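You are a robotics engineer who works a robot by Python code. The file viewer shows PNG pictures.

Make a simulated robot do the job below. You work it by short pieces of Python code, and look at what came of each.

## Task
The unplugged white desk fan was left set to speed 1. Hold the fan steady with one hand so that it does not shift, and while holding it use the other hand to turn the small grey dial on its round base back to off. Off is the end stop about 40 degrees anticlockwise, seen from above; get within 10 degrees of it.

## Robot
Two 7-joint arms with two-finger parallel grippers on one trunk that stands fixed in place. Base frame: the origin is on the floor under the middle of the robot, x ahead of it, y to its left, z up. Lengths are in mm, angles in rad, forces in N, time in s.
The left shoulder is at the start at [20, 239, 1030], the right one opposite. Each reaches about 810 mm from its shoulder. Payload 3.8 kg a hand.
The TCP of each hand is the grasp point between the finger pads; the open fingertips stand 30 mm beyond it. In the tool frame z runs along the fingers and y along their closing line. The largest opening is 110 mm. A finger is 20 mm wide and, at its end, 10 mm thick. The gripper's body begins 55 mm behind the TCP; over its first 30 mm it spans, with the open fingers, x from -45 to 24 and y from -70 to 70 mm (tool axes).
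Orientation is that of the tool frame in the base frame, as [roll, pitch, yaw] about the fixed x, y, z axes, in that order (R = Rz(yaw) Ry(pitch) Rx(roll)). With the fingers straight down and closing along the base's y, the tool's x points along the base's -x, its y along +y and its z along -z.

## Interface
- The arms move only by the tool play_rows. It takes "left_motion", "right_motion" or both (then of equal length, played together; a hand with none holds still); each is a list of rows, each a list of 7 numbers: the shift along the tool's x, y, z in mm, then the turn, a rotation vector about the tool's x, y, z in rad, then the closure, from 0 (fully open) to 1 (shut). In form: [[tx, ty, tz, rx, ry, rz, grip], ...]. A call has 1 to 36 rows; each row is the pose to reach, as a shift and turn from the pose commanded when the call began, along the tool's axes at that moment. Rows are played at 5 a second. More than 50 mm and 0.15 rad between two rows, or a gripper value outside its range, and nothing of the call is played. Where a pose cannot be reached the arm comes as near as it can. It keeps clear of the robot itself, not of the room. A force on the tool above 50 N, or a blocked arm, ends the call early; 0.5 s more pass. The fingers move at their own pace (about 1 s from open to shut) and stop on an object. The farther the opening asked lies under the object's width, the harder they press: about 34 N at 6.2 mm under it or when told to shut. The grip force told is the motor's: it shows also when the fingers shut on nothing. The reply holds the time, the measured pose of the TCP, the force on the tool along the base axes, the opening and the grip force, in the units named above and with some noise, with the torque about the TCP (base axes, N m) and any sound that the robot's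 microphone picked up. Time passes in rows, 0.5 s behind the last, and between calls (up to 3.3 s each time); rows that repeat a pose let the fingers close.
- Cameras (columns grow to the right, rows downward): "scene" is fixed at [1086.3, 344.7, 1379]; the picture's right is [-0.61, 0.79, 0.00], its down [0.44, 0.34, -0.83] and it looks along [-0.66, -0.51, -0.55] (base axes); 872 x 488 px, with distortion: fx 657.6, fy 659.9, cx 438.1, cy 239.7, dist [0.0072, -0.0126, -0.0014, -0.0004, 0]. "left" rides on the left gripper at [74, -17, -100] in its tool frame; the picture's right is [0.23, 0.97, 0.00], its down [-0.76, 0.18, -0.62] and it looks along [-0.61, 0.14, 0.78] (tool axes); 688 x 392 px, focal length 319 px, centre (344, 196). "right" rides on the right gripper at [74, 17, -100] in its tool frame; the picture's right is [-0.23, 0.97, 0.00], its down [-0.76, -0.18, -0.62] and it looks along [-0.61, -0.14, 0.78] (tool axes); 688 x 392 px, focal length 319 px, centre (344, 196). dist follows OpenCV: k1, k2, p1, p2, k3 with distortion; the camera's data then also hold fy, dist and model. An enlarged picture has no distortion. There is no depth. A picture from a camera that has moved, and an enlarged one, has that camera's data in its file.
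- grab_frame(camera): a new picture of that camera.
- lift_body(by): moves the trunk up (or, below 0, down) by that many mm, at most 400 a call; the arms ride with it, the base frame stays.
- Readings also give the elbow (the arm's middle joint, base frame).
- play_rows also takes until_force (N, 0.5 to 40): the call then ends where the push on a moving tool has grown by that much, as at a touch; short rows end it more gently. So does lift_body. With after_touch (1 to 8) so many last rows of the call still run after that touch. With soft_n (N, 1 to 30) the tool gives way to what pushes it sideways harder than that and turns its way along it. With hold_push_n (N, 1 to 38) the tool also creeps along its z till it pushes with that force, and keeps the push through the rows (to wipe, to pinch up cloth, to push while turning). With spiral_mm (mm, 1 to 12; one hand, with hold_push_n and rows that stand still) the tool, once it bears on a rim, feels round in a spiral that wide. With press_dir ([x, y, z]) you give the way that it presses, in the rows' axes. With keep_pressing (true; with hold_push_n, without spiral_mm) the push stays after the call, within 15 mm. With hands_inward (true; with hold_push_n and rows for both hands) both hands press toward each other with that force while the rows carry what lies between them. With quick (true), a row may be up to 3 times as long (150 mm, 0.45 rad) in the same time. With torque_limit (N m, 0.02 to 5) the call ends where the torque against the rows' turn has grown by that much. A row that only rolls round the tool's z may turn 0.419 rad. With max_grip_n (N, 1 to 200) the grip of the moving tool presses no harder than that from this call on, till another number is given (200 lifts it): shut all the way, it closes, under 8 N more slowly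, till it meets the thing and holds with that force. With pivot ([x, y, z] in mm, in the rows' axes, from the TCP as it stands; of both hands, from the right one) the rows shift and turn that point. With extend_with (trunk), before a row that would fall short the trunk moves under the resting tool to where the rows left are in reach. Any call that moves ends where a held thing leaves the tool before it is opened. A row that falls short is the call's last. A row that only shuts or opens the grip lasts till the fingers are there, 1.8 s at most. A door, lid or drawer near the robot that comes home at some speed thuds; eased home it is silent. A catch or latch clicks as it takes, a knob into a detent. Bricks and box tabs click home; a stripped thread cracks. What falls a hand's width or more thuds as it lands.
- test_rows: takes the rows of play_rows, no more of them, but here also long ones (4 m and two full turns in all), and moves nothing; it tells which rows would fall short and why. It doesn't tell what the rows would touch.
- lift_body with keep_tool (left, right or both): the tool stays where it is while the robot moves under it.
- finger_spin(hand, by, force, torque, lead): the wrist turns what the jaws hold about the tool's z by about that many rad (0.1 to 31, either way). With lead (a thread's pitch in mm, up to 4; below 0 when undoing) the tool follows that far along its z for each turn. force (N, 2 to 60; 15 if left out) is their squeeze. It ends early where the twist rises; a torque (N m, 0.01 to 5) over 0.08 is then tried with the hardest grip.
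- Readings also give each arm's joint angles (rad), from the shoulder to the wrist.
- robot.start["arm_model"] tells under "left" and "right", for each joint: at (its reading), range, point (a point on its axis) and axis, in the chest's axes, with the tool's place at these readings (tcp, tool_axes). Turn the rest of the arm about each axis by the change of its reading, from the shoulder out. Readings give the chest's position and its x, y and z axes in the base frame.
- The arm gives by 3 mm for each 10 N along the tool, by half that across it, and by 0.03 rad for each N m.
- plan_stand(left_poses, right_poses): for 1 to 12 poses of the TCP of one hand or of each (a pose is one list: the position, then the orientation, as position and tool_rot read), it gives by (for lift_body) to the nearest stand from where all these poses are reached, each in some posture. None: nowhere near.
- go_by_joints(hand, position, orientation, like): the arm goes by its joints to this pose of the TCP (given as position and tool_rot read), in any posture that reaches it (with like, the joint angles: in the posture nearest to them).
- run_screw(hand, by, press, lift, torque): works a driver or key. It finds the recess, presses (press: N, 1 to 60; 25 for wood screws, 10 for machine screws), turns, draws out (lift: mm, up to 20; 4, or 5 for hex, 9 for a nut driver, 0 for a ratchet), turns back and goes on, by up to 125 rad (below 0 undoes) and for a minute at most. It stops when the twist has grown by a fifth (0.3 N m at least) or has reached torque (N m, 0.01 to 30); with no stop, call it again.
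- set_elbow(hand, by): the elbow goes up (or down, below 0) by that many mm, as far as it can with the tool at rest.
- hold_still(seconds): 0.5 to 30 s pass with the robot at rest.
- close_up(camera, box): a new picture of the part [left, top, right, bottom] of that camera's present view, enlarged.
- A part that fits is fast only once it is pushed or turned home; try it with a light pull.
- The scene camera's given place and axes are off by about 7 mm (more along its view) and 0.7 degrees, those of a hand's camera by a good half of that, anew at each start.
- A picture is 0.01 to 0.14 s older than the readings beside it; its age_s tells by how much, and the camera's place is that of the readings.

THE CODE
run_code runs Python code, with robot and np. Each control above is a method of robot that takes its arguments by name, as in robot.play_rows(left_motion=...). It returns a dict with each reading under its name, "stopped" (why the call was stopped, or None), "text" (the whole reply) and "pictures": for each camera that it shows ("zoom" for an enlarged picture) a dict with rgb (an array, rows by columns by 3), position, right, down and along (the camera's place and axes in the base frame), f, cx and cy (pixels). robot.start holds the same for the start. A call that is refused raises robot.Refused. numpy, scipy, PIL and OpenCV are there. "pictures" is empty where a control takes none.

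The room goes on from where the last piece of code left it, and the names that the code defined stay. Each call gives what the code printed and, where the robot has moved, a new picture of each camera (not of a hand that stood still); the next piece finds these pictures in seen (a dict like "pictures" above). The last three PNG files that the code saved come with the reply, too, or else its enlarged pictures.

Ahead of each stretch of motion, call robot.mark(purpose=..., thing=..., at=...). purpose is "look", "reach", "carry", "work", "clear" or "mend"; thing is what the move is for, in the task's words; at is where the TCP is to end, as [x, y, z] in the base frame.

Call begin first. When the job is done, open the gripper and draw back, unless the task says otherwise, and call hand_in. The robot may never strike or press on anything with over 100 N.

Request:
begin()

```text
The code runs in /workdir/runs/start0.
t: 0.0
left_position: [556.8, 188.2, 976.4]
left_tool_rot: [3.141, 0.0, -3.14]
left_ft_force: [-0.5, -0.3, 0.8]
left_torque: [0.02, 0.0, 0.0]
left_gripper_width: 109.9
left_gripper_force: 0.0
left_joint angles: [1.578, 0.394, -1.087, 1.129, 1.356, -2.011, 0.688]
left_elbow: [327.0, 337.0, 1044.5]
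right_position: [464.0, -145.9, 1061.1]
right_tool_rot: [-3.141, 0.002, 3.139]
right_ft_force: [0.4, -0.6, -1.1]
right_torque: [-0.01, 0.01, 0.02]
right_gripper_width: 110.3
right_gripper_force: 0.1
right_joint angles: [1.843, 0.482, -1.278, 1.445, -1.363, 2.011, -2.093]
right_elbow: [306.1, -362.5, 1118.3]
trunk travel left (down, up): [-126.0, 444.0]
chest position: [-0.4, 1.0, 1029.9]
chest axes: [[1.0, -0.0002, 0.0], [0.0002, 1.0, 0.0], [0.0, 0.0, 1.0]]
at 0 s; pictures: scene, right, left
```

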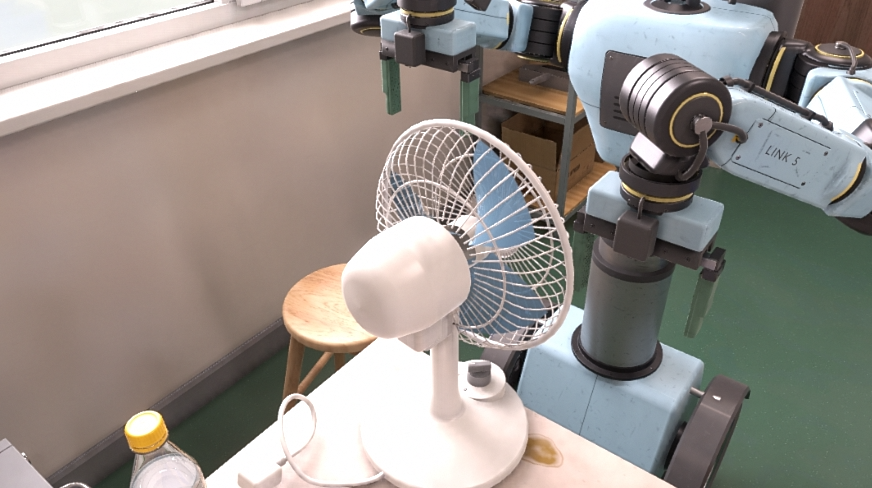

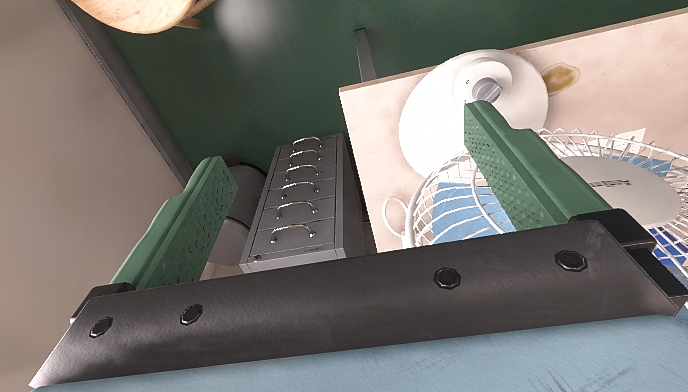

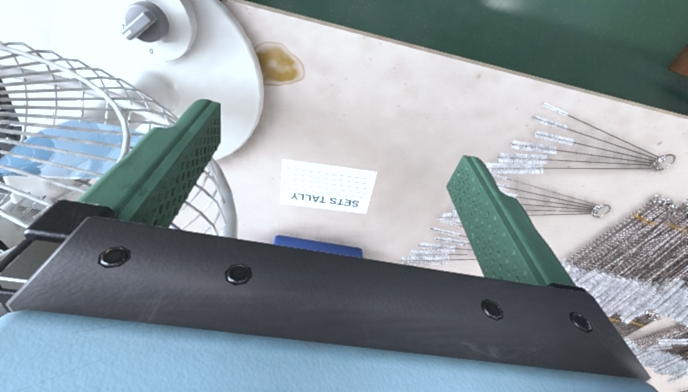

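```python
print(robot.start.keys())
print(robot.start["arm_model"])
P0=robot.start["pictures"]
for k,v in P0.items():
    print(k,{a:b for a,b in v.items() if a!='rgb'})
from PIL import Image
a=robot.close_up(camera="scene",box=[330,320,570,488]); 
b=robot.close_up(camera="left",box=[90,0,290,114]); 
c=robot.close_up(camera="right",box=[390,35,590,150]); 
for r in (a,b,c): print({x:y for x,y in r['pictures']['zoom'].items() if x!='rgb'}, r['pictures']['zoom']['rgb'].shape)
```

```text
dict_keys(['stopped', 'text', 't', 'left_position', 'left_tool_rot', 'left_ft_force', 'left_torque', 'left_gripper_width', 'left_gripper_force', 'left_joint angles', 'left_elbow', 'right_position', 'right_tool_rot', 'right_ft_force', 'right_torque', 'right_gripper_width', 'right_gripper_force', 'right_joint angles', 'right_elbow', 'trunk travel left (down, up)', 'chest position', 'chest axes', 'pictures', 'arm_model'])
{'left': {'at': [1.57865, 0.39444, -1.08786, 1.12905, 1.35542, -2.0101, 0.68766], 'range': [[-1.15192, 2.96706], [-0.40143, 2.56563], [-2.56563, 2.56563], [0.03491, 2.51327], [-2.86234, 2.86234], [-2.00713, 2.00713], [-3.00197, 3.00197]], 'point': [[20.0, 169.8, 0.0], [20.0, 238.8, 0.0], [109.3, 276.0, 0.7], [327.6, 338.5, 16.1], [414.6, 304.4, 50.9], [556.1, 188.1, 137.0], [556.1, 188.1, 82.0]], 'axis': [[0.0, -1.0, 0.0], [-0.0078, 0.0, 1.0], [-0.9232, -0.3843, -0.0072], [0.1854, -0.4287, -0.8842], [-0.6991, 0.5748, -0.4252], [-0.635, -0.7725, -0.0003], [-0.0002, -0.0002, 1.0]], 'slides': [False, False, False, False, False, False, False], 'tcp': [556.1, 188.1, -53.0], 'tool_axes': [[-1.0, 0.0003, -0.0002], [0.0003, 1.0, 0.0002], [0.0002, 0.0002, -1.0]]}, 'right': {'at': [1.84324, 0.48136, -1.27688, 1.44601, -1.3624, 2.00992, -2.09317], 'range': [[-1.15192, 2.96706], [-0.40143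, 2.56563], [-2.56563, 2.56563], [0.03491, 2.51327], [-2.86234, 2.86234], [-2.00713, 2.00713], [-3.00197, 3.00197]], 'point': [[20.0, -169.8, 0.0], [20.0, -238.8, 0.0], [102.6, -283.6, 23.1], [305.5, -363.0, 88.7], [372.4, -305.0, 134.7], [463.9, -146.3, 220.7], [463.9, -146.3, 165.7]], 'axis': [[0.0, -1.0, 0.0], [0.2692, 0.0, -0.9631], [0.8537, -0.463, 0.2386], [-0.3868, -0.2568, 0.8857], [0.4523, 0.7841, 0.4249], [-0.8663, 0.4996, 0.0002], [-0.0003, -0.0002, -1.0]], 'slides': [False, False, False, False, False, False, False], 'tcp': [463.9, -146.4, 30.7], 'tool_axes': [[-1.0, 0.0008, 0.0003], [0.0008, 1.0, -0.0002], [-0.0003, -0.0002, -1.0]]}}
scene {'position': array([1086.3,  344.7, 1379. ]), 'right': array([-0.6133,  0.7898,  0.    ]), 'down': array([ 0.437 ,  0.3393, -0.833 ]), 'along': array([-0.6579, -0.5109, -0.5533]), 'f': 657.6, 'cx': 438.1, 'cy': 239.7, 'fy': 659.9, 'dist': array([ 0.0072, -0.0126, -0.0014, -0.0004,  0.    ]), 'model': 'radial', 'age_s': 0.044}
right {'position': array([ 390.2, -129.3, 1160.9]), 'right': array([ 0.2275,  0.9738, -0.0012]), 'down': array([ 0.7617, -0.1772,  0.6233]), 'along': array([ 0.6067, -0.1428, -0.782 ]), 'f': 318.8, 'cx': 344.0, 'cy': 196.0, 'age_s': 0.032}
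left {'position': array([ 482.9,  171.3, 1076.1]), 'right': array([-2.275e-01,  9.738e-01, -7.000e-04]), 'down': array([0.7611, 0.1783, 0.6237]), 'along': array([ 0.6074,  0.1413, -0.7817]), 'f': 318.8, 'cx': 344.0, 'cy': 196.0, 'age_s': 0.045}
{'position': array([1086.3,  344.7, 1379. ]), 'right': array([-0.6133,  0.7898,  0.    ]), 'down': array([ 0.437 ,  0.3393, -0.833 ]), 'along': array([-0.6579, -0.5109, -0.5533]), 'f': 1911.8, 'cx': 401.1, 'cy': -232.9, 'age_s': 0.044} (487, 872, 3)
{'position': array([ 482.9,  171.3, 1076.1]), 'right': array([-2.275e-01,  9.738e-01, -7.000e-04]), 'down': array([0.7611, 0.1783, 0.6237]), 'along': array([ 0.6074,  0.1413, -0.7817]), 'f': 1096.3, 'cx': 873.5, 'cy': 674.0, 'age_s': 0.045} (392, 688, 3)
{'position': array([ 390.2, -129.3, 1160.9]), 'right': array([ 0.2275,  0.9738, -0.0012]), 'down': array([ 0.7617, -0.1772,  0.6233]), 'along': array([ 0.6067, -0.1428, -0.782 ]), 'f': 1086.8, 'cx': -153.7, 'cy': 548.8, 'age_s': 0.032} (392, 688, 3)
at 0 s; pictures: 002_zoom.png, 003_zoom.png, 004_zoom.png
```

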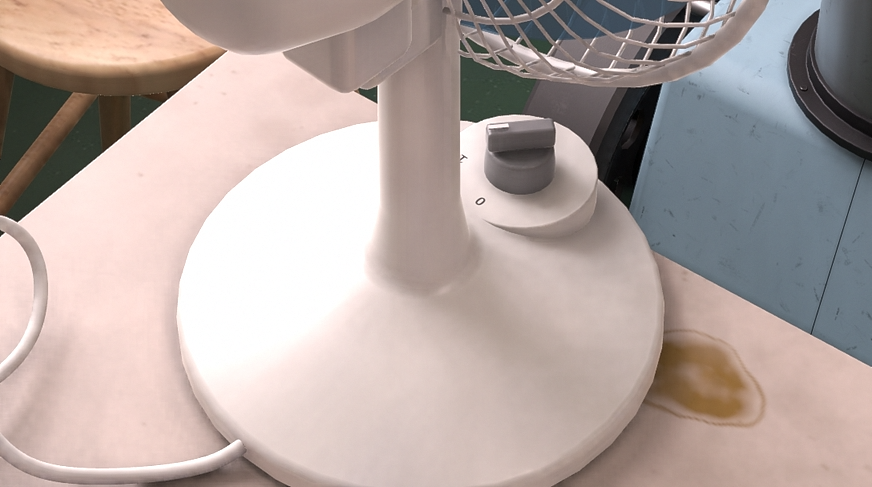

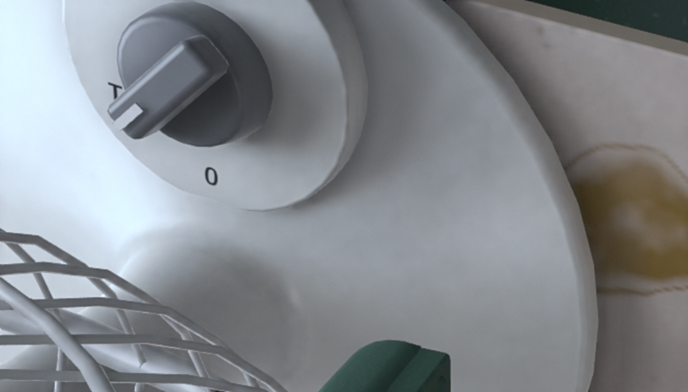

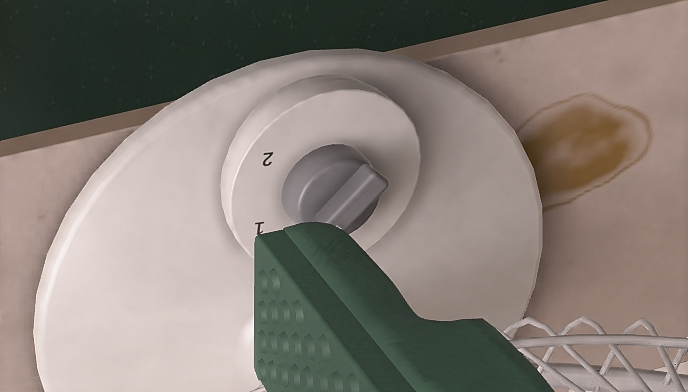

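```python
import cv2
from scipy.spatial.transform import Rotation as Rot
Z1={'s':a['pictures']['zoom'],'l':b['pictures']['zoom'],'r':c['pictures']['zoom']}
def ray(p,u,v):
    if 'dist' in p:
        K=np.array([[p['f'],0,p['cx']],[0,p['fy'],p['cy']],[0,0,1]])
        x,y=cv2.undistortPoints(np.array([[[u,v]]],float),K,np.array(p['dist']))[0,0]
    else:
        x=(u-p['cx'])/p['f'];y=(v-p['cy'])/p.get('fy',p['f'])
    d=p['along']+x*p['right']+y*p['down']
    return np.array(p['position'],float),d/np.linalg.norm(d)
def proj(p,X):
    X=np.atleast_2d(X)-p['position']
    C=np.stack([X@p['right'],X@p['down'],X@p['along']],1)
    if 'dist' in p:
        K=np.array([[p['f'],0,p['cx']],[0,p['fy'],p['cy']],[0,0,1]])
        return cv2.projectPoints(C,np.zeros(3),np.zeros(3),K,np.array(p['dist']))[0][:,0]
    return np.stack([p['cx']+p['f']*C[:,0]/C[:,2],p['cy']+p.get('fy',p['f'])*C[:,1]/C[:,2]],1)
def tri(*obs):
    A=np.zeros((3,3));B=np.zeros(3);rs=[]
    for p,u,v in obs:
        o,d=ray(p,u,v);M=np.eye(3)-np.outer(d,d);A+=M;B+=M@o;rs.append((o,M))
    X=np.linalg.solve(A,B)
    return X.round(1),[round(float(np.linalg.norm(M@(X-o))),1) for o,M in rs]
def onz(p,u,v,z):
    o,d=ray(p,u,v);return o+d*(z-o[2])/d[2]
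Z2={}
Z2['s']=robot.close_up(camera="scene",box=[430,348,530,404])['pictures']['zoom']
Z2['l']=robot.close_up(camera="left",box=[100,0,215,65])['pictures']['zoom']
Z2['r']=robot.close_up(camera="right",box=[430,53,545,118])['pictures']['zoom']
print(tri((Z1['s'],480,201),(Z1['l'],211,176)))
print(tri((Z1['s'],463,158),(Z1['l'],114,91),(Z1['r'],259,228)))
print(tri((Z1['s'],498,127),(Z1['l'],128,117)))
```

```text
(array([601.2,  13.1, 761.6]), [1.9, 1.9])
(array([584.8, -10.8, 758.8]), [2.1, 2.9, 2.3])
(array([581.9,   8.2, 787.6]), [2.1, 2.1])
at 0 s; pictures: 005_zoom.png, 006_zoom.png, 007_zoom.png
```

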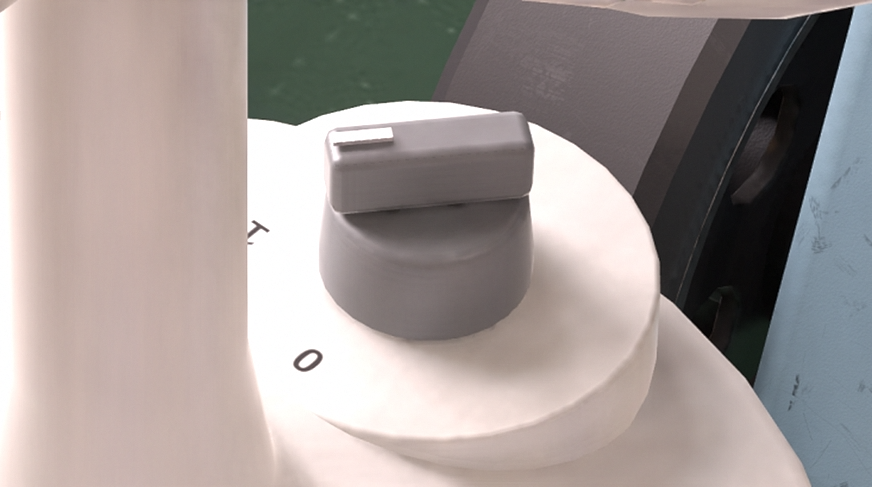

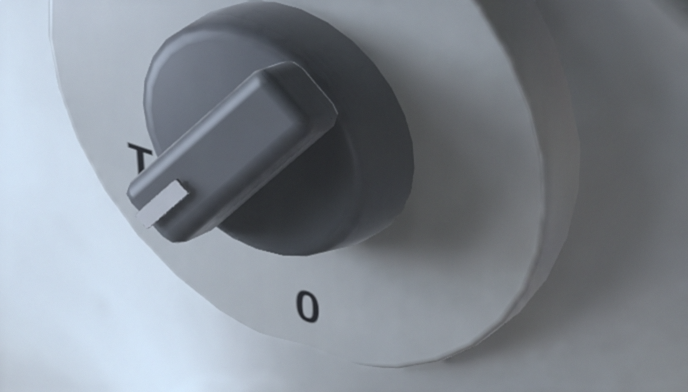

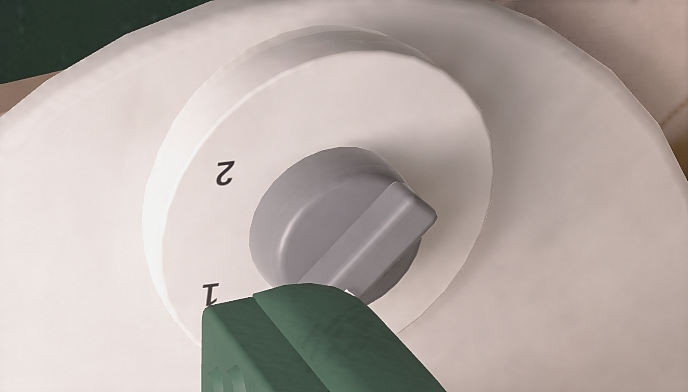

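```python
S,L,R=Z2['s'],Z2['l'],Z2['r']
print('0',tri((S,307,360),(L,307,306)))
print('1',tri((S,256,232),(L,140,160),(R,210,295)))
print('mark inner',tri((S,393,133),(L,183,186),(R,352,291)))
print('mark outer',tri((S,333,139),(L,143,221)))
print('tail',tri((S,524,124),(L,285,93),(R,420,200)))
for nm,p,pts in (('L',L,[(143,221),(183,186),(285,95),(129,192),(170,241),(262,71),(308,120)]),('S',S,[(333,139),(393,133),(524,124),(329,130),(335,158),(520,113),(530,141)]),('R',R,[(352,291),(420,200),(400,183),(436,215)])):
    print(nm,[onz(p,*q,787).round(1)[:2] for q in pts])
def circ(P):
    P=np.array(P)[:,:2];A=np.c_[2*P,np.ones(len(P))];s=np.linalg.lstsq(A,(P**2).sum(1),rcond=None)[0];r=np.sqrt(s[2]+s[0]**2+s[1]**2)
    return s[:2].round(1),round(r,1),(np.linalg.norm(P-s[:2],axis=1)-r).round(1)
for z in (757,760,763):
  print(z)
  print('plate S',circ([onz(S,*q,z) for q in [(300,124),(360,104),(440,101),(540,126),(620,184),(659,270),(640,345),(580,405),(480,440),(380,437),(320,415)]]))
  print('plate L',circ([onz(L,*q,z) for q in [(50,30),(65,110),(110,200),(200,300),(300,353),(400,366),(480,335),(535,260),(540,170),(520,80),(480,5)]]))
  print('plate R',circ([onz(R,*q,z) for q in [(165,270),(170,190),(220,110),(300,58),(370,50),(440,72),(485,130),(490,200),(460,275),(410,328)]]))
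for nm,box in (('s',[320,100,600,360]),):
    Z3=robot.close_up(camera='scene',box=box)['pictures']['zoom']
Z3l=robot.close_up(camera='left',box=[0,0,344,260])['pictures']['zoom']
Z3r=robot.close_up(camera='right',box=[344,30,688,260])['pictures']['zoom']
```

```text
0 (array([601.2,  13.1, 761.5]), [1.9, 1.9])
1 (array([585. , -10.7, 758.8]), [2.2, 2.9, 2.4])
mark inner (array([578.3,   9.4, 785.5]), [2.3, 3.1, 1.9])
mark outer (array([584.8,   5.3, 787.9]), [2.1, 2.1])
tail (array([563.4,  22.8, 783. ]), [2.9, 3.9, 2.2])
L [array([584.7,   7.2]), array([578.8,  13.4]), array([563.9,  28.7]), array([581.2,   6.1]), array([586.6,  10.4]), array([561.6,  26.1]), array([566.3,  31.3])]
S [array([583.2,   2.3]), array([576.8,   8.5]), array([563.6,  22.5]), array([582. ,   0.8]), array([586.2,   4.8]), array([562.1,  20.8]), array([566. ,  25.2])]
R [array([577.2,   6.8]), array([561.1,  18.9]), array([556.7,  14.9]), array([564.9,  22.2])]
757
plate S (array([570.7,  11.3]), np.float64(34.8), array([-0.2,  0.2,  0.1,  0.1, -0.1, -0.1, -0.2,  0.1,  0.4,  0.3, -0.5]))
plate L (array([575.9,  15.8]), np.float64(34.6), array([-0.4, -0.1,  0. ,  0.6,  0.2, -0.1, -0.4, -0. , -0.4,  0.2,  0.4]))
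plate R (array([574.3,  11. ]), np.float64(34.7), array([-1.4, -0. ,  1. ,  1. , -0.2, -0.8, -0.7, -0.3,  0.5,  0.8]))
760
plate S (array([573.2,  12.9]), np.float64(34.6), array([-0.2,  0.2,  0.1,  0.1, -0.1, -0.1, -0.2,  0.1,  0.4,  0.3, -0.5]))
plate L (array([575. ,  17.2]), np.float64(34.2), array([-0.4, -0.1,  0. ,  0.6,  0.2, -0.1, -0.4, -0. , -0.4,  0.2,  0.4]))
plate R (array([573.,  10.]), np.float64(34.5), array([-1.4, -0. ,  1. ,  1. , -0.2, -0.8, -0.7, -0.3,  0.5,  0.8]))
763
plate S (array([575.6,  14.5]), np.float64(34.4), array([-0.2,  0.2,  0.1,  0.1, -0.1, -0.1, -0.2,  0.1,  0.4,  0.3, -0.5]))
plate L (array([574.1,  18.7]), np.float64(33.9), array([-0.4, -0.1,  0. ,  0.6,  0.2, -0.1, -0.4, -0. , -0.4,  0.2,  0.4]))
plate R (array([571.6,   8.9]), np.float64(34.2), array([-1.4, -0. ,  0.9,  1. , -0.2, -0.8, -0.7, -0.3,  0.5,  0.8]))
at 0 s; pictures: 008_zoom.png, 009_zoom.png, 010_zoom.png
```

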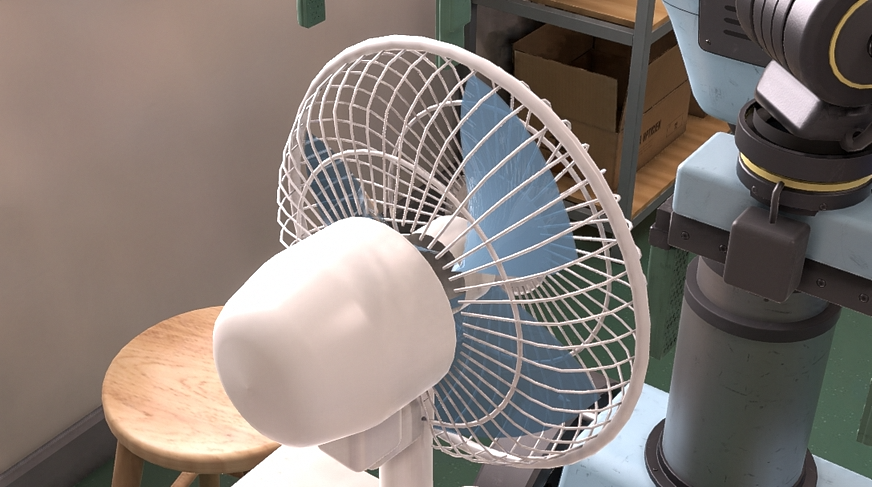

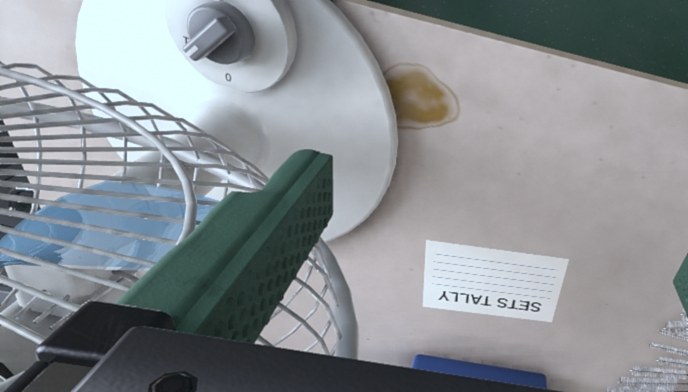

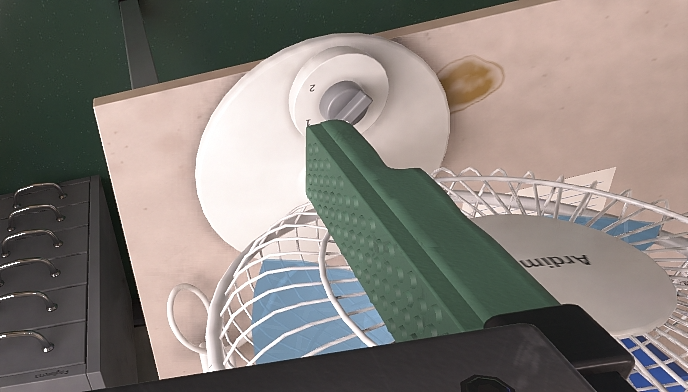

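```python
from scipy.optimize import least_squares
print('stain',tri((Z1['s'],712,380),(Z3l,420,95),(Z3r,470,80)))
print('corner',tri((Z1['s'],226,52),(Z3r,95,105)))
bs=[(178,310),(190,240),(230,180),(300,138),(640,228),(662,300),(655,375),(620,432),(560,477),(200,410),(240,455)]
bl=[(335,3),(370,55),(393,115),(396,160),(380,203),(345,232),(78,30),(82,80)]
br=[(196,170),(205,125),(240,78),(290,43),(350,33),(410,48),(441,85),(449,125),(442,165),(205,215),(235,245)]
for z in (720,725,730,735,740,745):
    print(z,circ([onz(Z1['s'],*q,z) for q in bs])[:2],circ([onz(Z3l,*q,z) for q in bl])[:2],circ([onz(Z3r,*q,z) for q in br])[:2])
# cage rim
rs=[(400,41),(460,55),(520,92),(570,140),(612,205),(637,275),(643,340),(632,405),(605,445),(560,462),(500,460),(345,55),(310,95),(290,145)]
rl=[(345,345),(340,290),(322,250)]
rr=[(212,340),(215,300),(240,258),(600,205),(660,222)]
def ring(x,n=720):
    c=x[:3];yaw,pit,r=x[3:6]
    nrm=np.array([-np.cos(yaw)*np.cos(pit),-np.sin(yaw)*np.cos(pit),np.sin(pit)])
    e1=np.cross([0,0,1],nrm);e1/=np.linalg.norm(e1);e2=np.cross(nrm,e1)
    t=np.linspace(0,2*np.pi,n)
    return c+r*(np.outer(np.cos(t),e1)+np.outer(np.sin(t),e2))
def res(x):
    Rg=ring(x,4000);o=[]
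    for p,pts in ((Z3,rs),(Z3l,rl),(Z3r,rr)):
        for q in pts:
            oo,d=ray(p,*q);V=Rg-oo;o.append(np.linalg.norm(V-np.outer(V@d,d),axis=1).min())
    return o
f=least_squares(res,[620,10,1000,0,0.1,130],x_scale=[1,1,1,.01,.01,1],diff_step=1e-3);print(f.x,np.round(f.fun,1));cage=f.x
```

```text
stain (array([595.4, 125.1, 723.6]), [2.4, 1.8, 2.8])
corner (array([ 554.9, -177.2,  709.7]), [4.2, 4.2])
720 (array([628.9,  -1.3]), np.float64(109.0)) (array([643.8,   4.1]), np.float64(108.5)) (array([642.9,   6.7]), np.float64(107.7))
725 (array([632.4,   1.4]), np.float64(108.2)) (array([641.6,   6.4]), np.float64(107.0)) (array([640.1,   5.2]), np.float64(106.5))
730 (array([635.9,   4. ]), np.float64(107.3)) (array([639.3,   8.8]), np.float64(105.5)) (array([637.2,   3.6]), np.float64(105.3))
735 (array([639.4,   6.6]), np.float64(106.5)) (array([637.1,  11.1]), np.float64(104.0)) (array([634.3,   2.1]), np.float64(104.1))
740 (array([642.8,   9.2]), np.float64(105.7)) (array([634.8,  13.5]), np.float64(102.4)) (array([6.315e+02, 5.000e-01]), np.float64(102.8))
745 (array([646.3,  11.9]), np.float64(104.9)) (array([632.5,  15.8]), np.float64(100.9)) (array([628.6,  -1. ]), np.float64(101.6))
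[ 6.01425484e+02  9.00534796e+00  9.85313927e+02 -8.16577358e-02
  3.35813612e-02  1.32231383e+02] [1.3 0.9 0.3 0.5 0.2 1.6 3.1 1.9 0.2 0.6 1.3 0.7 1.2 1.3 1.5 1.1 0.  1.8
 0.1 0.5 1.4 1.7]
at 0 s; pictures: none, as the robot has not moved
```

```python
G1=robot.close_up(camera='scene',box=[520,40,800,350])['pictures']['zoom']
G2=robot.close_up(camera='scene',box=[330,0,560,130])['pictures']['zoom']
G3=robot.close_up(camera='scene',box=[380,290,540,430])['pictures']['zoom']
for q in [(95,105),(250,70),(420,33),(560,5)]: print(onz(Z3r,*q,720).round(1))
for q in [(240,3),(500,72),(687,120)]: print(onz(P0['left'],*q,720).round(1))
for q in [(226,52),(660,255),(870,365),(30,205)]: print(onz(Z1['s'],*q,720).round(1))
```

```text
[ 548.7 -172.6  720. ]
[549.3 -46.7 720. ]
[550.9  80.6 720. ]
[553.9 178.5 720. ]
[550.8  83.9 720. ]
[552.4 361.9 720. ]
[552.2 609.8 720. ]
[ 564.3 -173.5  720. ]
[544.7  71.6 720. ]
[542.4 173.8 720. ]
[ 697.7 -174.7  720. ]
at 0 s; pictures: 011_zoom.png, 012_zoom.png, 013_zoom.png
```

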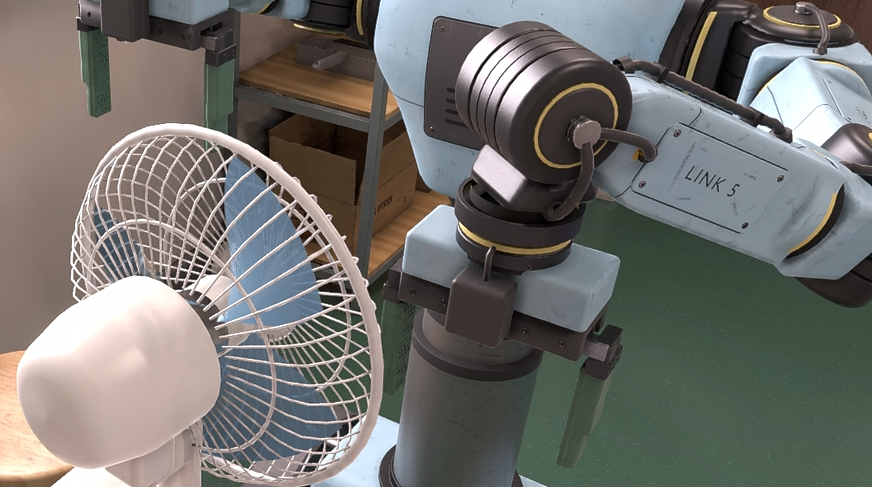

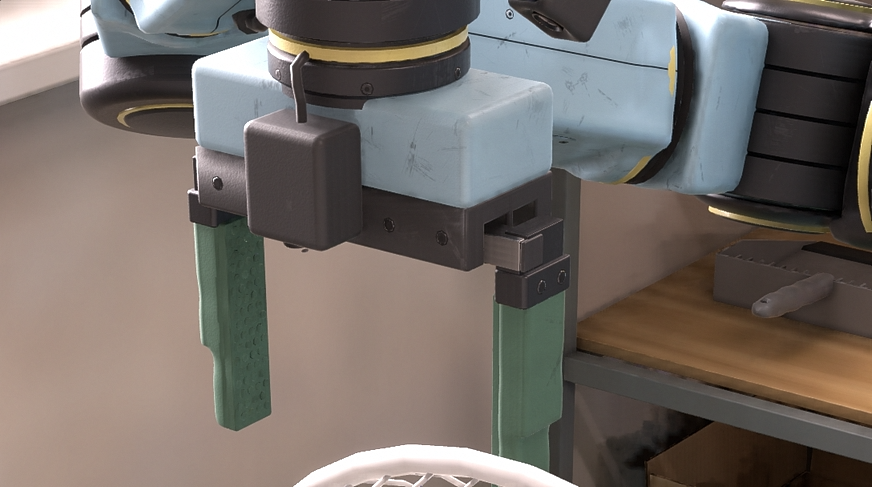

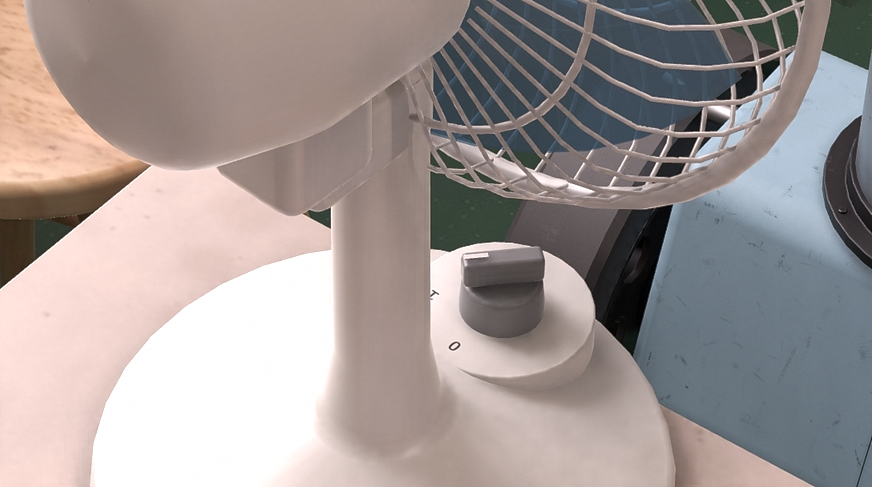

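```python
ax=np.array([np.cos(-0.09),np.sin(-0.09),0]);ay=np.array([-ax[1],ax[0],0]);D0=np.array([573.3,13,0])
def onplane(p,u,v,off=0):
    o,d=ray(p,u,v);t=((D0-o)@ay+off)/(d@ay);return (o+t*d).round(1)
print('post',[onplane(G3,*q) for q in [(381,220),(381,300),(382,350),(385,410)]],G3['f'])
print('post w',np.linalg.norm(onplane(G3,381,300)-G3['position'])*98/G3['f'])
print('bracket',[onplane(G3,*q,20) for q in [(300,212),(370,170),(410,145),(300,140)]])
print('post foot L',onplane(Z1['l'],205,290))
print('cap R',[onplane(Z3r,*q) for q in [(540,213),(555,262)]])
G4=robot.close_up(camera='left',box=[0,20,260,240])['pictures']['zoom']
G5=robot.close_up(camera='right',box=[400,100,688,270])['pictures']['zoom']
```

```text
post [array([639.8,   7. , 850.4]), array([639.6,   7. , 813.4]), array([638.9,   7.1, 788.8]), array([637.1,   7.2, 757.3])] 2294.0
post w 34.0017300599083
bracket [array([699.2,  21.7, 906.4]), array([668.7,  24.5, 902.8]), array([650.4,  26.1, 901. ]), array([698.6,  21.8, 934.3])]
post foot L [635.5   7.4 757.9]
cap R [array([541.2,  15.9, 972.6]), array([553.6,  14.8, 989. ])]
at 0 s; pictures: 014_zoom.png, 015_zoom.png
```

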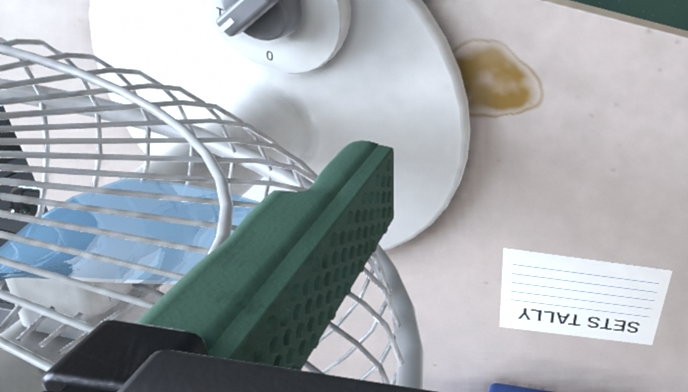

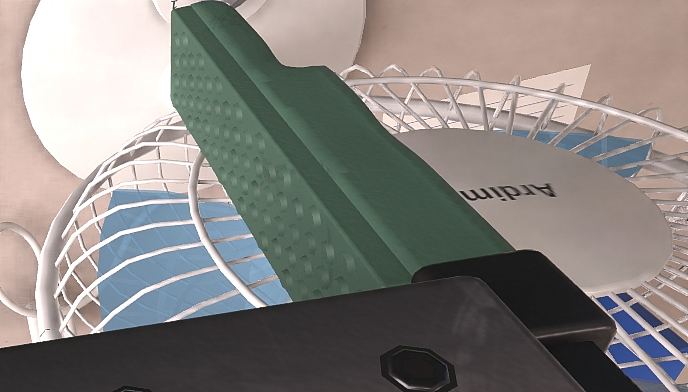

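```python
G6=robot.close_up(camera='scene',box=[420,0,530,50])['pictures']['zoom']
pr=P0['right']
im=G6['rgb'].copy()
for hw,hh,col in ((21,21,(255,0,0)),(15,12,(0,255,0))):
    C=[pr['position']+sx*hw*pr['right']+sy*hh*pr['down'] for sx,sy in ((-1,-1),(1,-1),(1,1),(-1,1))]
    cv2.polylines(im,[proj(G6,np.array(C)).astype(np.int32)],True,col,1)
cv2.circle(im,tuple(proj(G6,pr['position'])[0].astype(int)),3,(255,255,0),-1)
Image.fromarray(im).save('cam.png')
def Rm(rpy): return Rot.from_euler('xyz',rpy).as_matrix()
def drawbox(im,p,pos,Rt,lo,hi,col=(255,0,0)):
    import itertools
    V=np.array(list(itertools.product(*zip(lo,hi))),float)
    uv=proj(p,pos+V@Rt.T)
    for i in range(8):
        for j in range(i):
            if bin(i^j).count('1')==1: cv2.line(im,tuple(uv[i].astype(int)),tuple(uv[j].astype(int)),col,1)
st=robot.start
for nm,p,h in (('g2.png',G2,'right'),('g1.png',G1,'left')):
    im=p['rgb'].copy();pos=np.array(st[h+'_position']);Rt=Rm(st[h+'_tool_rot'])
    drawbox(im,p,pos,Rt,(-10,55,-45),(10,65,30));drawbox(im,p,pos,Rt,(-10,-65,-45),(10,-55,30))
    drawbox(im,p,pos,Rt,(-24,-65,-110),(24,65,-55),(0,255,0));drawbox(im,p,pos,Rt,(-45,-18,-105),(-24,18,-60),(255,255,0))
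    Image.fromarray(im).save(nm)
```

```text
at 0 s; pictures: cam.png, g2.png, g1.png
```

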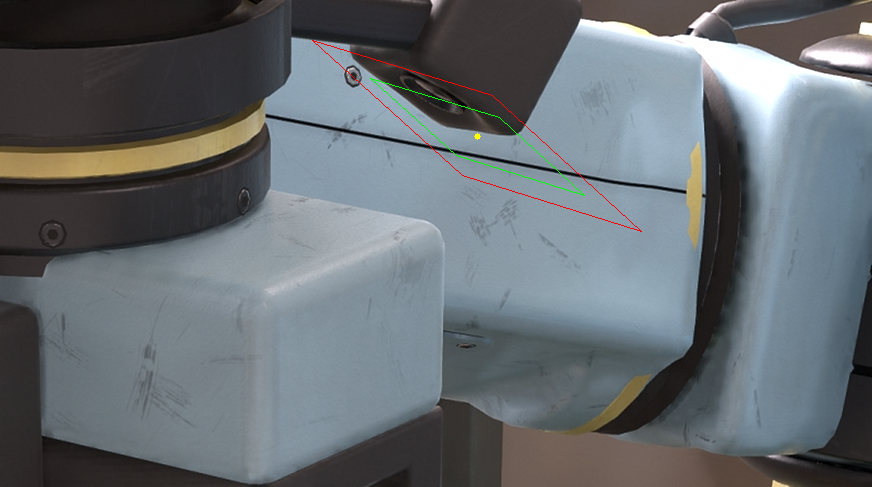

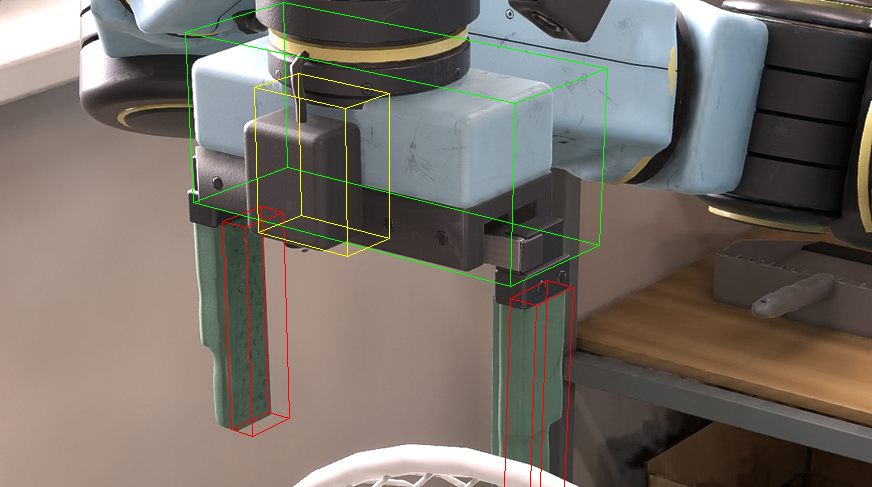

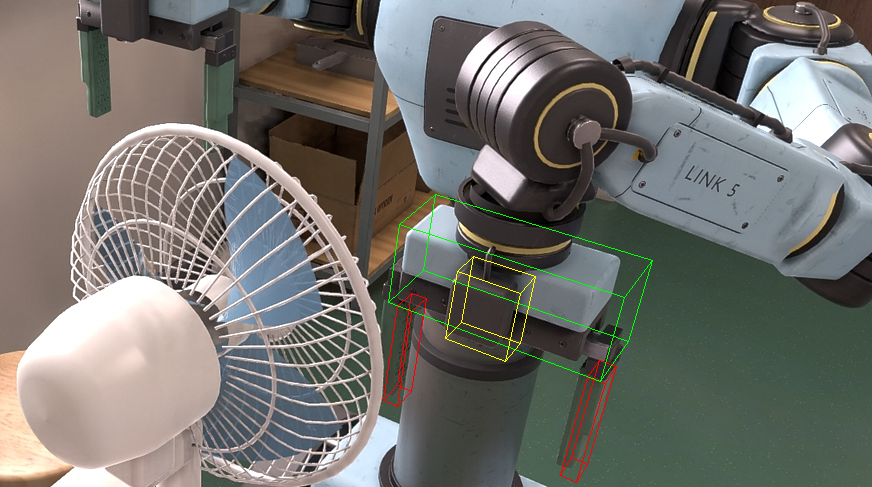

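```python
F1=robot.close_up(camera='scene',box=[660,290,740,345])['pictures']['zoom']
F2=robot.close_up(camera='scene',box=[360,75,440,125])['pictures']['zoom']
F3=robot.close_up(camera='scene',box=[600,40,780,200])['pictures']['zoom']
for nm,p,h in (('f1.png',F1,'left'),('f2.png',F2,'right')):
    im=p['rgb'].copy();pos=np.array(st[h+'_position']);Rt=Rm(st[h+'_tool_rot'])
    drawbox(im,p,pos,Rt,(-10,55,-45),(10,65,30));drawbox(im,p,pos,Rt,(-10,-65,-45),(10,-55,30))
    Image.fromarray(im).save(nm)
im=F3['rgb'].copy()
W=np.array([556.1,188.6,1166.9]);A=np.array([0.635,0.7725,0]);e1=np.array([0,0,1.]);e2=np.cross(A,e1);t=np.linspace(0,6.283,60)
for s in (-40,0,40):
    cv2.polylines(im,[proj(F3,W+s*A+36*(np.outer(np.cos(t),e1)+np.outer(np.sin(t),e2))).astype(np.int32)],True,(255,0,0),1)
for s in (0,40,50,60): cv2.circle(im,tuple(proj(F3,W+s*A)[0].astype(int)),2,(0,255,0),-1)
Image.fromarray(im).save('f3.png')
```

```text
at 0 s; pictures: f1.png, f2.png, f3.png
```

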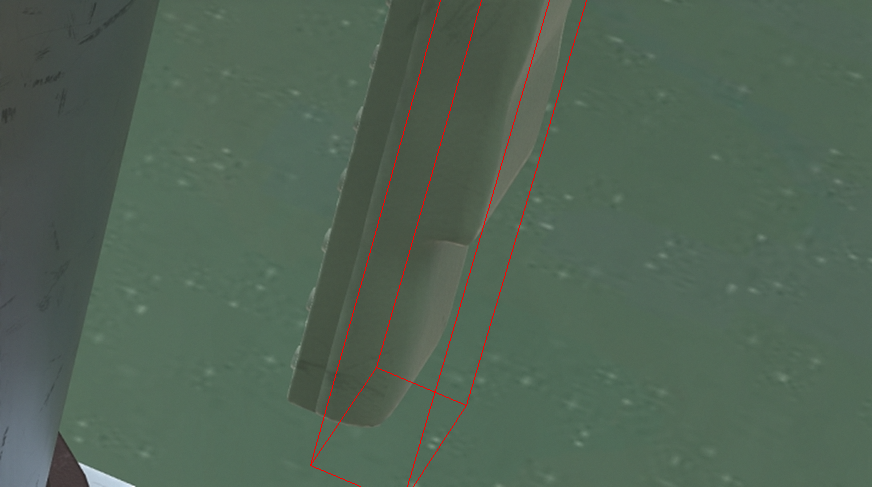

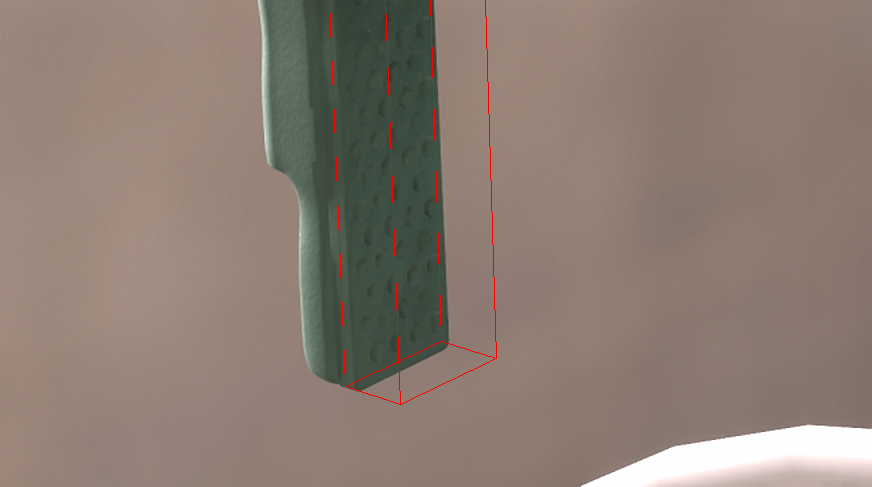

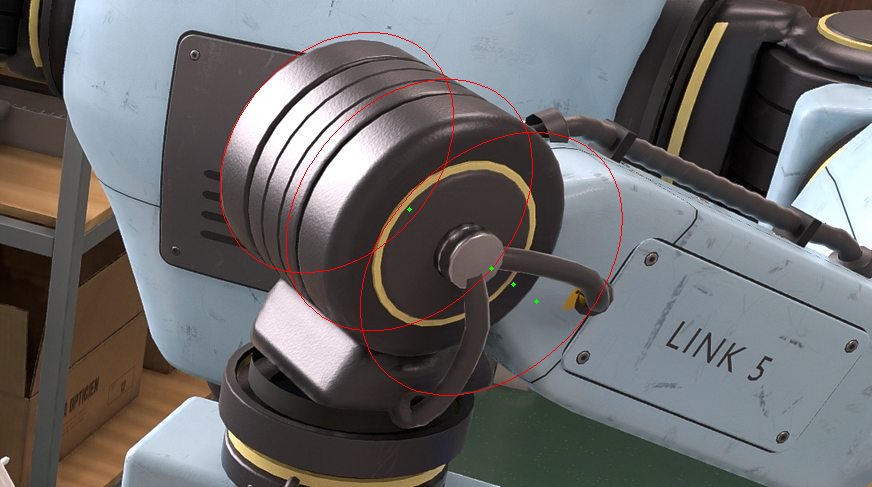

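```python
H={}
ims=[]
for h,boxes in (('left',([150,90,290,170],[400,135,540,215])),('right',([160,140,300,220],[410,85,550,165]))):
    row=[]
    for i,bx in enumerate(boxes):
        p=robot.close_up(camera=h,box=bx)['pictures']['zoom'];H[h,i]=p
        im=p['rgb'].copy();pos=np.array(st[h+'_position']);Rt=Rm(st[h+'_tool_rot'])
        y=55*(2*i-1)
        uv=proj(p,pos+np.array([[10,y,30],[-10,y,30]])@Rt.T);print(h,i,uv.round(1),im.shape)
        for q in uv: cv2.circle(im,tuple(q.astype(int)),2,(255,0,0),-1)
        row.append(im)
    Image.fromarray(np.vstack(row)).save(h+'_tips.png')
```

```text
left 0 [[354.4  67.6]
 [355.7 266.8]] (392, 688, 3)
left 1 [[304.5  96.3]
 [217.8 257.9]] (392, 688, 3)
right 0 [[330.5  70. ]
 [416.4 232. ]] (392, 688, 3)
right 1 [[281.2  92.3]
 [279.3 291.8]] (392, 688, 3)
at 0 s; pictures: left_tips.png, right_tips.png
```

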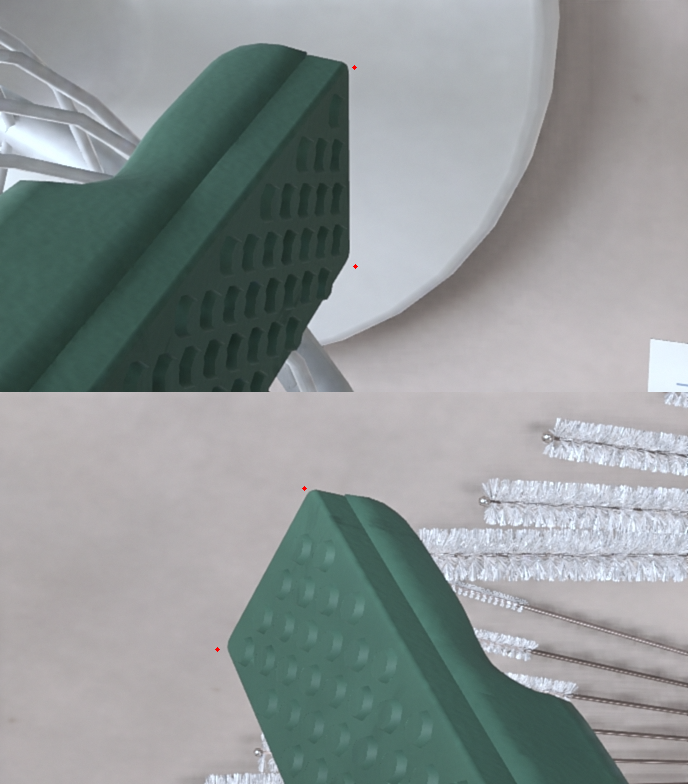

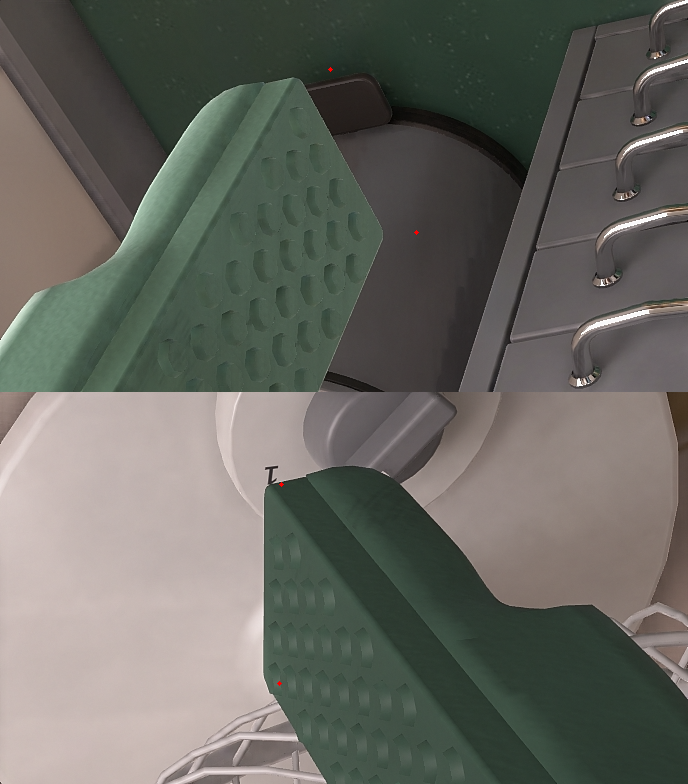

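```python
def corr(p,e):
    B=np.stack([p['right'],p['down'],p['along']],1);U,_,Vt=np.linalg.svd(B);B=U@Vt
    q=dict(p);q['position']=p['position']+B@e[:3];B2=B@Rot.from_rotvec(e[3:]).as_matrix()
    q['right'],q['down'],q['along']=B2.T;return q
def T(r,h,v): return np.array(r[h+'_position'])+Rm(r[h+'_tool_rot'])@np.array(v,float)
known=[('scene',F1,'left',(-10,1),(288,401)),('scene',F2,'right',(-10,-1),(354,392)),('scene',F2,'right',(10,-1),(450,348)),
('left',H['left',0],'left',(10,-1),(349,63)),('left',H['left',0],'left',(-10,-1),(349,258)),('left',H['left',1],'left',(10,1),(311,96)),('left',H['left',1],'left',(-10,1),(227,254)),
('right',H['right',0],'right',(10,-1),(298,77)),('right',H['right',0],'right',(-10,-1),(384,236)),('right',H['right',1],'right',(10,1),(266,93)),('right',H['right',1],'right',(-10,1),(263,288))]
ties={'0':[('scene',S,307,360),('left',L,307,306)],'1':[('scene',S,256,232),('left',L,140,160),('right',R,210,295)],
'mi':[('scene',S,393,133),('left',L,183,186),('right',R,352,291)],'mo':[('scene',S,333,139),('left',L,143,221)],
'stain':[('scene',Z1['s'],712,380),('left',Z3l,420,95),('right',Z3r,470,80)],'corner':[('scene',Z1['s'],226,52),('right',Z3r,95,105)]}
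del ties['corner']
circs={'plate':[('scene',S,[(300,124),(360,104),(440,101),(540,126),(620,184),(659,270),(640,345),(580,405),(480,440),(380,437),(320,415)]),('left',L,[(50,30),(65,110),(110,200),(200,300),(300,353),(400,366),(480,335),(535,260),(540,170),(520,80),(480,5)]),('right',R,[(165,270),(170,190),(220,110),(300,58),(370,50),(440,72),(485,130),(490,200),(460,275),(410,328)])],
'base':[('scene',Z1['s'],bs),('left',Z3l,bl),('right',Z3r,br)]}
def perp(p,u,v,X):
    o,d=ray(p,u,v);V=X-o;return V-(V@d)*d
def unpack(x): return {'scene':x[:6],'left':x[6:12],'right':x[12:18]}
def resB(x):
    E=unpack(x);o=[]
    o+=list(E['scene']/np.r_[4,4,6,.008,.008,.008])
    for h in('left','right'): o+=list(E[h]/np.r_[2.2,2.2,3,.004,.004,.004])
    hw,tz=x[18:20];o+=[(hw-55.4)/.5,(tz-30)/.5]
    for cam,p,h,(fx,sy),uv in known:
        o+=list(perp(corr(p,E[cam]),*uv,T(st,h,(fx,sy*hw,tz)))/(0.7 if cam=='scene' else .3))
    for k,ob in ties.items():
        obs=[(corr(p,E[c_]),u,v) for c_,p,u,v in ob]
        A=np.zeros((3,3));B=np.zeros(3)
        for p,u,v in obs:
            oo,d=ray(p,u,v);M=np.eye(3)-np.outer(d,d);A+=M;B+=M@oo
        X=np.linalg.solve(A,B)
        for p,u,v in obs:o+=list(perp(p,u,v,X)/(1.5 if k=='stain' else .5))
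    for i,(k,ob) in enumerate(circs.items()):
        cx,cy,cz,r=x[20+4*i:24+4*i]
        for c_,p,pts in ob:
            q=corr(p,E[c_])
            for uv in pts:o.append((np.linalg.norm(onz(q,*uv,cz)[:2]-[cx,cy])-r)/(0.7 if k=='plate' else 2))
    return np.array(o)
x0=np.r_[np.zeros(18),55.4,30,574,14,760,34.5,637,6,732,106]
fB=least_squares(resB,x0,x_scale=np.r_[[1,1,1,.003,.003,.003]*3,np.ones(10)]);E=unpack(fB.x)
np.set_printoptions(suppress=True,precision=3,linewidth=160)
print(E,fB.x[18:],fB.cost)
for k,ob in ties.items(): print(k,tri(*[(corr(p,E[c_]),u,v) for c_,p,u,v in ob]))
def res(x):
    Rg=ring(x,4000);o=[]
    for p,pts in ((corr(Z3,E['scene']),rs),(corr(Z3l,E['left']),rl),(corr(Z3r,E['right']),rr)):
        for q in pts:
            oo,d=ray(p,*q);V=Rg-oo;o.append(np.linalg.norm(V-np.outer(V@d,d),axis=1).min())
    return o
f=least_squares(res,cage,x_scale=[1,1,1,.01,.01,1],diff_step=1e-3);print(f.x,np.round(f.fun,1));cage=f.x
for q in [(95,105),(250,70),(420,33),(560,5)]: print(onz(corr(Z3r,E['right']),*q,720).round(1))
for q in [(226,52),(660,255),(870,365),(30,205)]: print(onz(corr(Z1['s'],E['scene']),*q,720).round(1))
```

```text
{'scene': array([ 1.621,  1.652, -4.358, -0.002,  0.002,  0.016]), 'left': array([-0.233,  0.832, -0.957,  0.002,  0.001,  0.001]), 'right': array([ 1.949, -0.096, -0.367,  0.   ,  0.002,  0.003])} [ 56.057  30.048 575.493  14.854 756.331  34.82  639.927   7.085 728.928 106.746] 28.56901245362828
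0 (array([602.2,  12.4, 757.3]), [0.1, 0.1])
1 (array([586.1,  -8.9, 757.6]), [0.5, 0.2, 0.5])
mi (array([579.4,  11.3, 784.3]), [0.0, 0.1, 0.0])
mo (array([585.5,   4.9, 784.2]), [0.0, 0.0])
stain (array([597.6, 127.3, 720.5]), [1.4, 1.6, 0.4])
[601.477  11.399 982.906  -0.079   0.005 131.631] [1.6 0.7 0.2 0.  0.4 1.2 1.9 0.3 2.6 1.  1.3 1.3 1.  0.7 1.1 1.7 2.3 1.7 0.3 0.5 2.5 2.4]
[ 549.1 -169.2  720. ]
[549.8 -43.1 720. ]
[551.7  84.5 720. ]
[554.9 182.8 720. ]
[ 566.8 -170.7  720. ]
[551.5  75.9 720. ]
[550.9 178.1 720. ]
[ 699.7 -174.2  720. ]
at 0 s; pictures: none, as the robot has not moved
```

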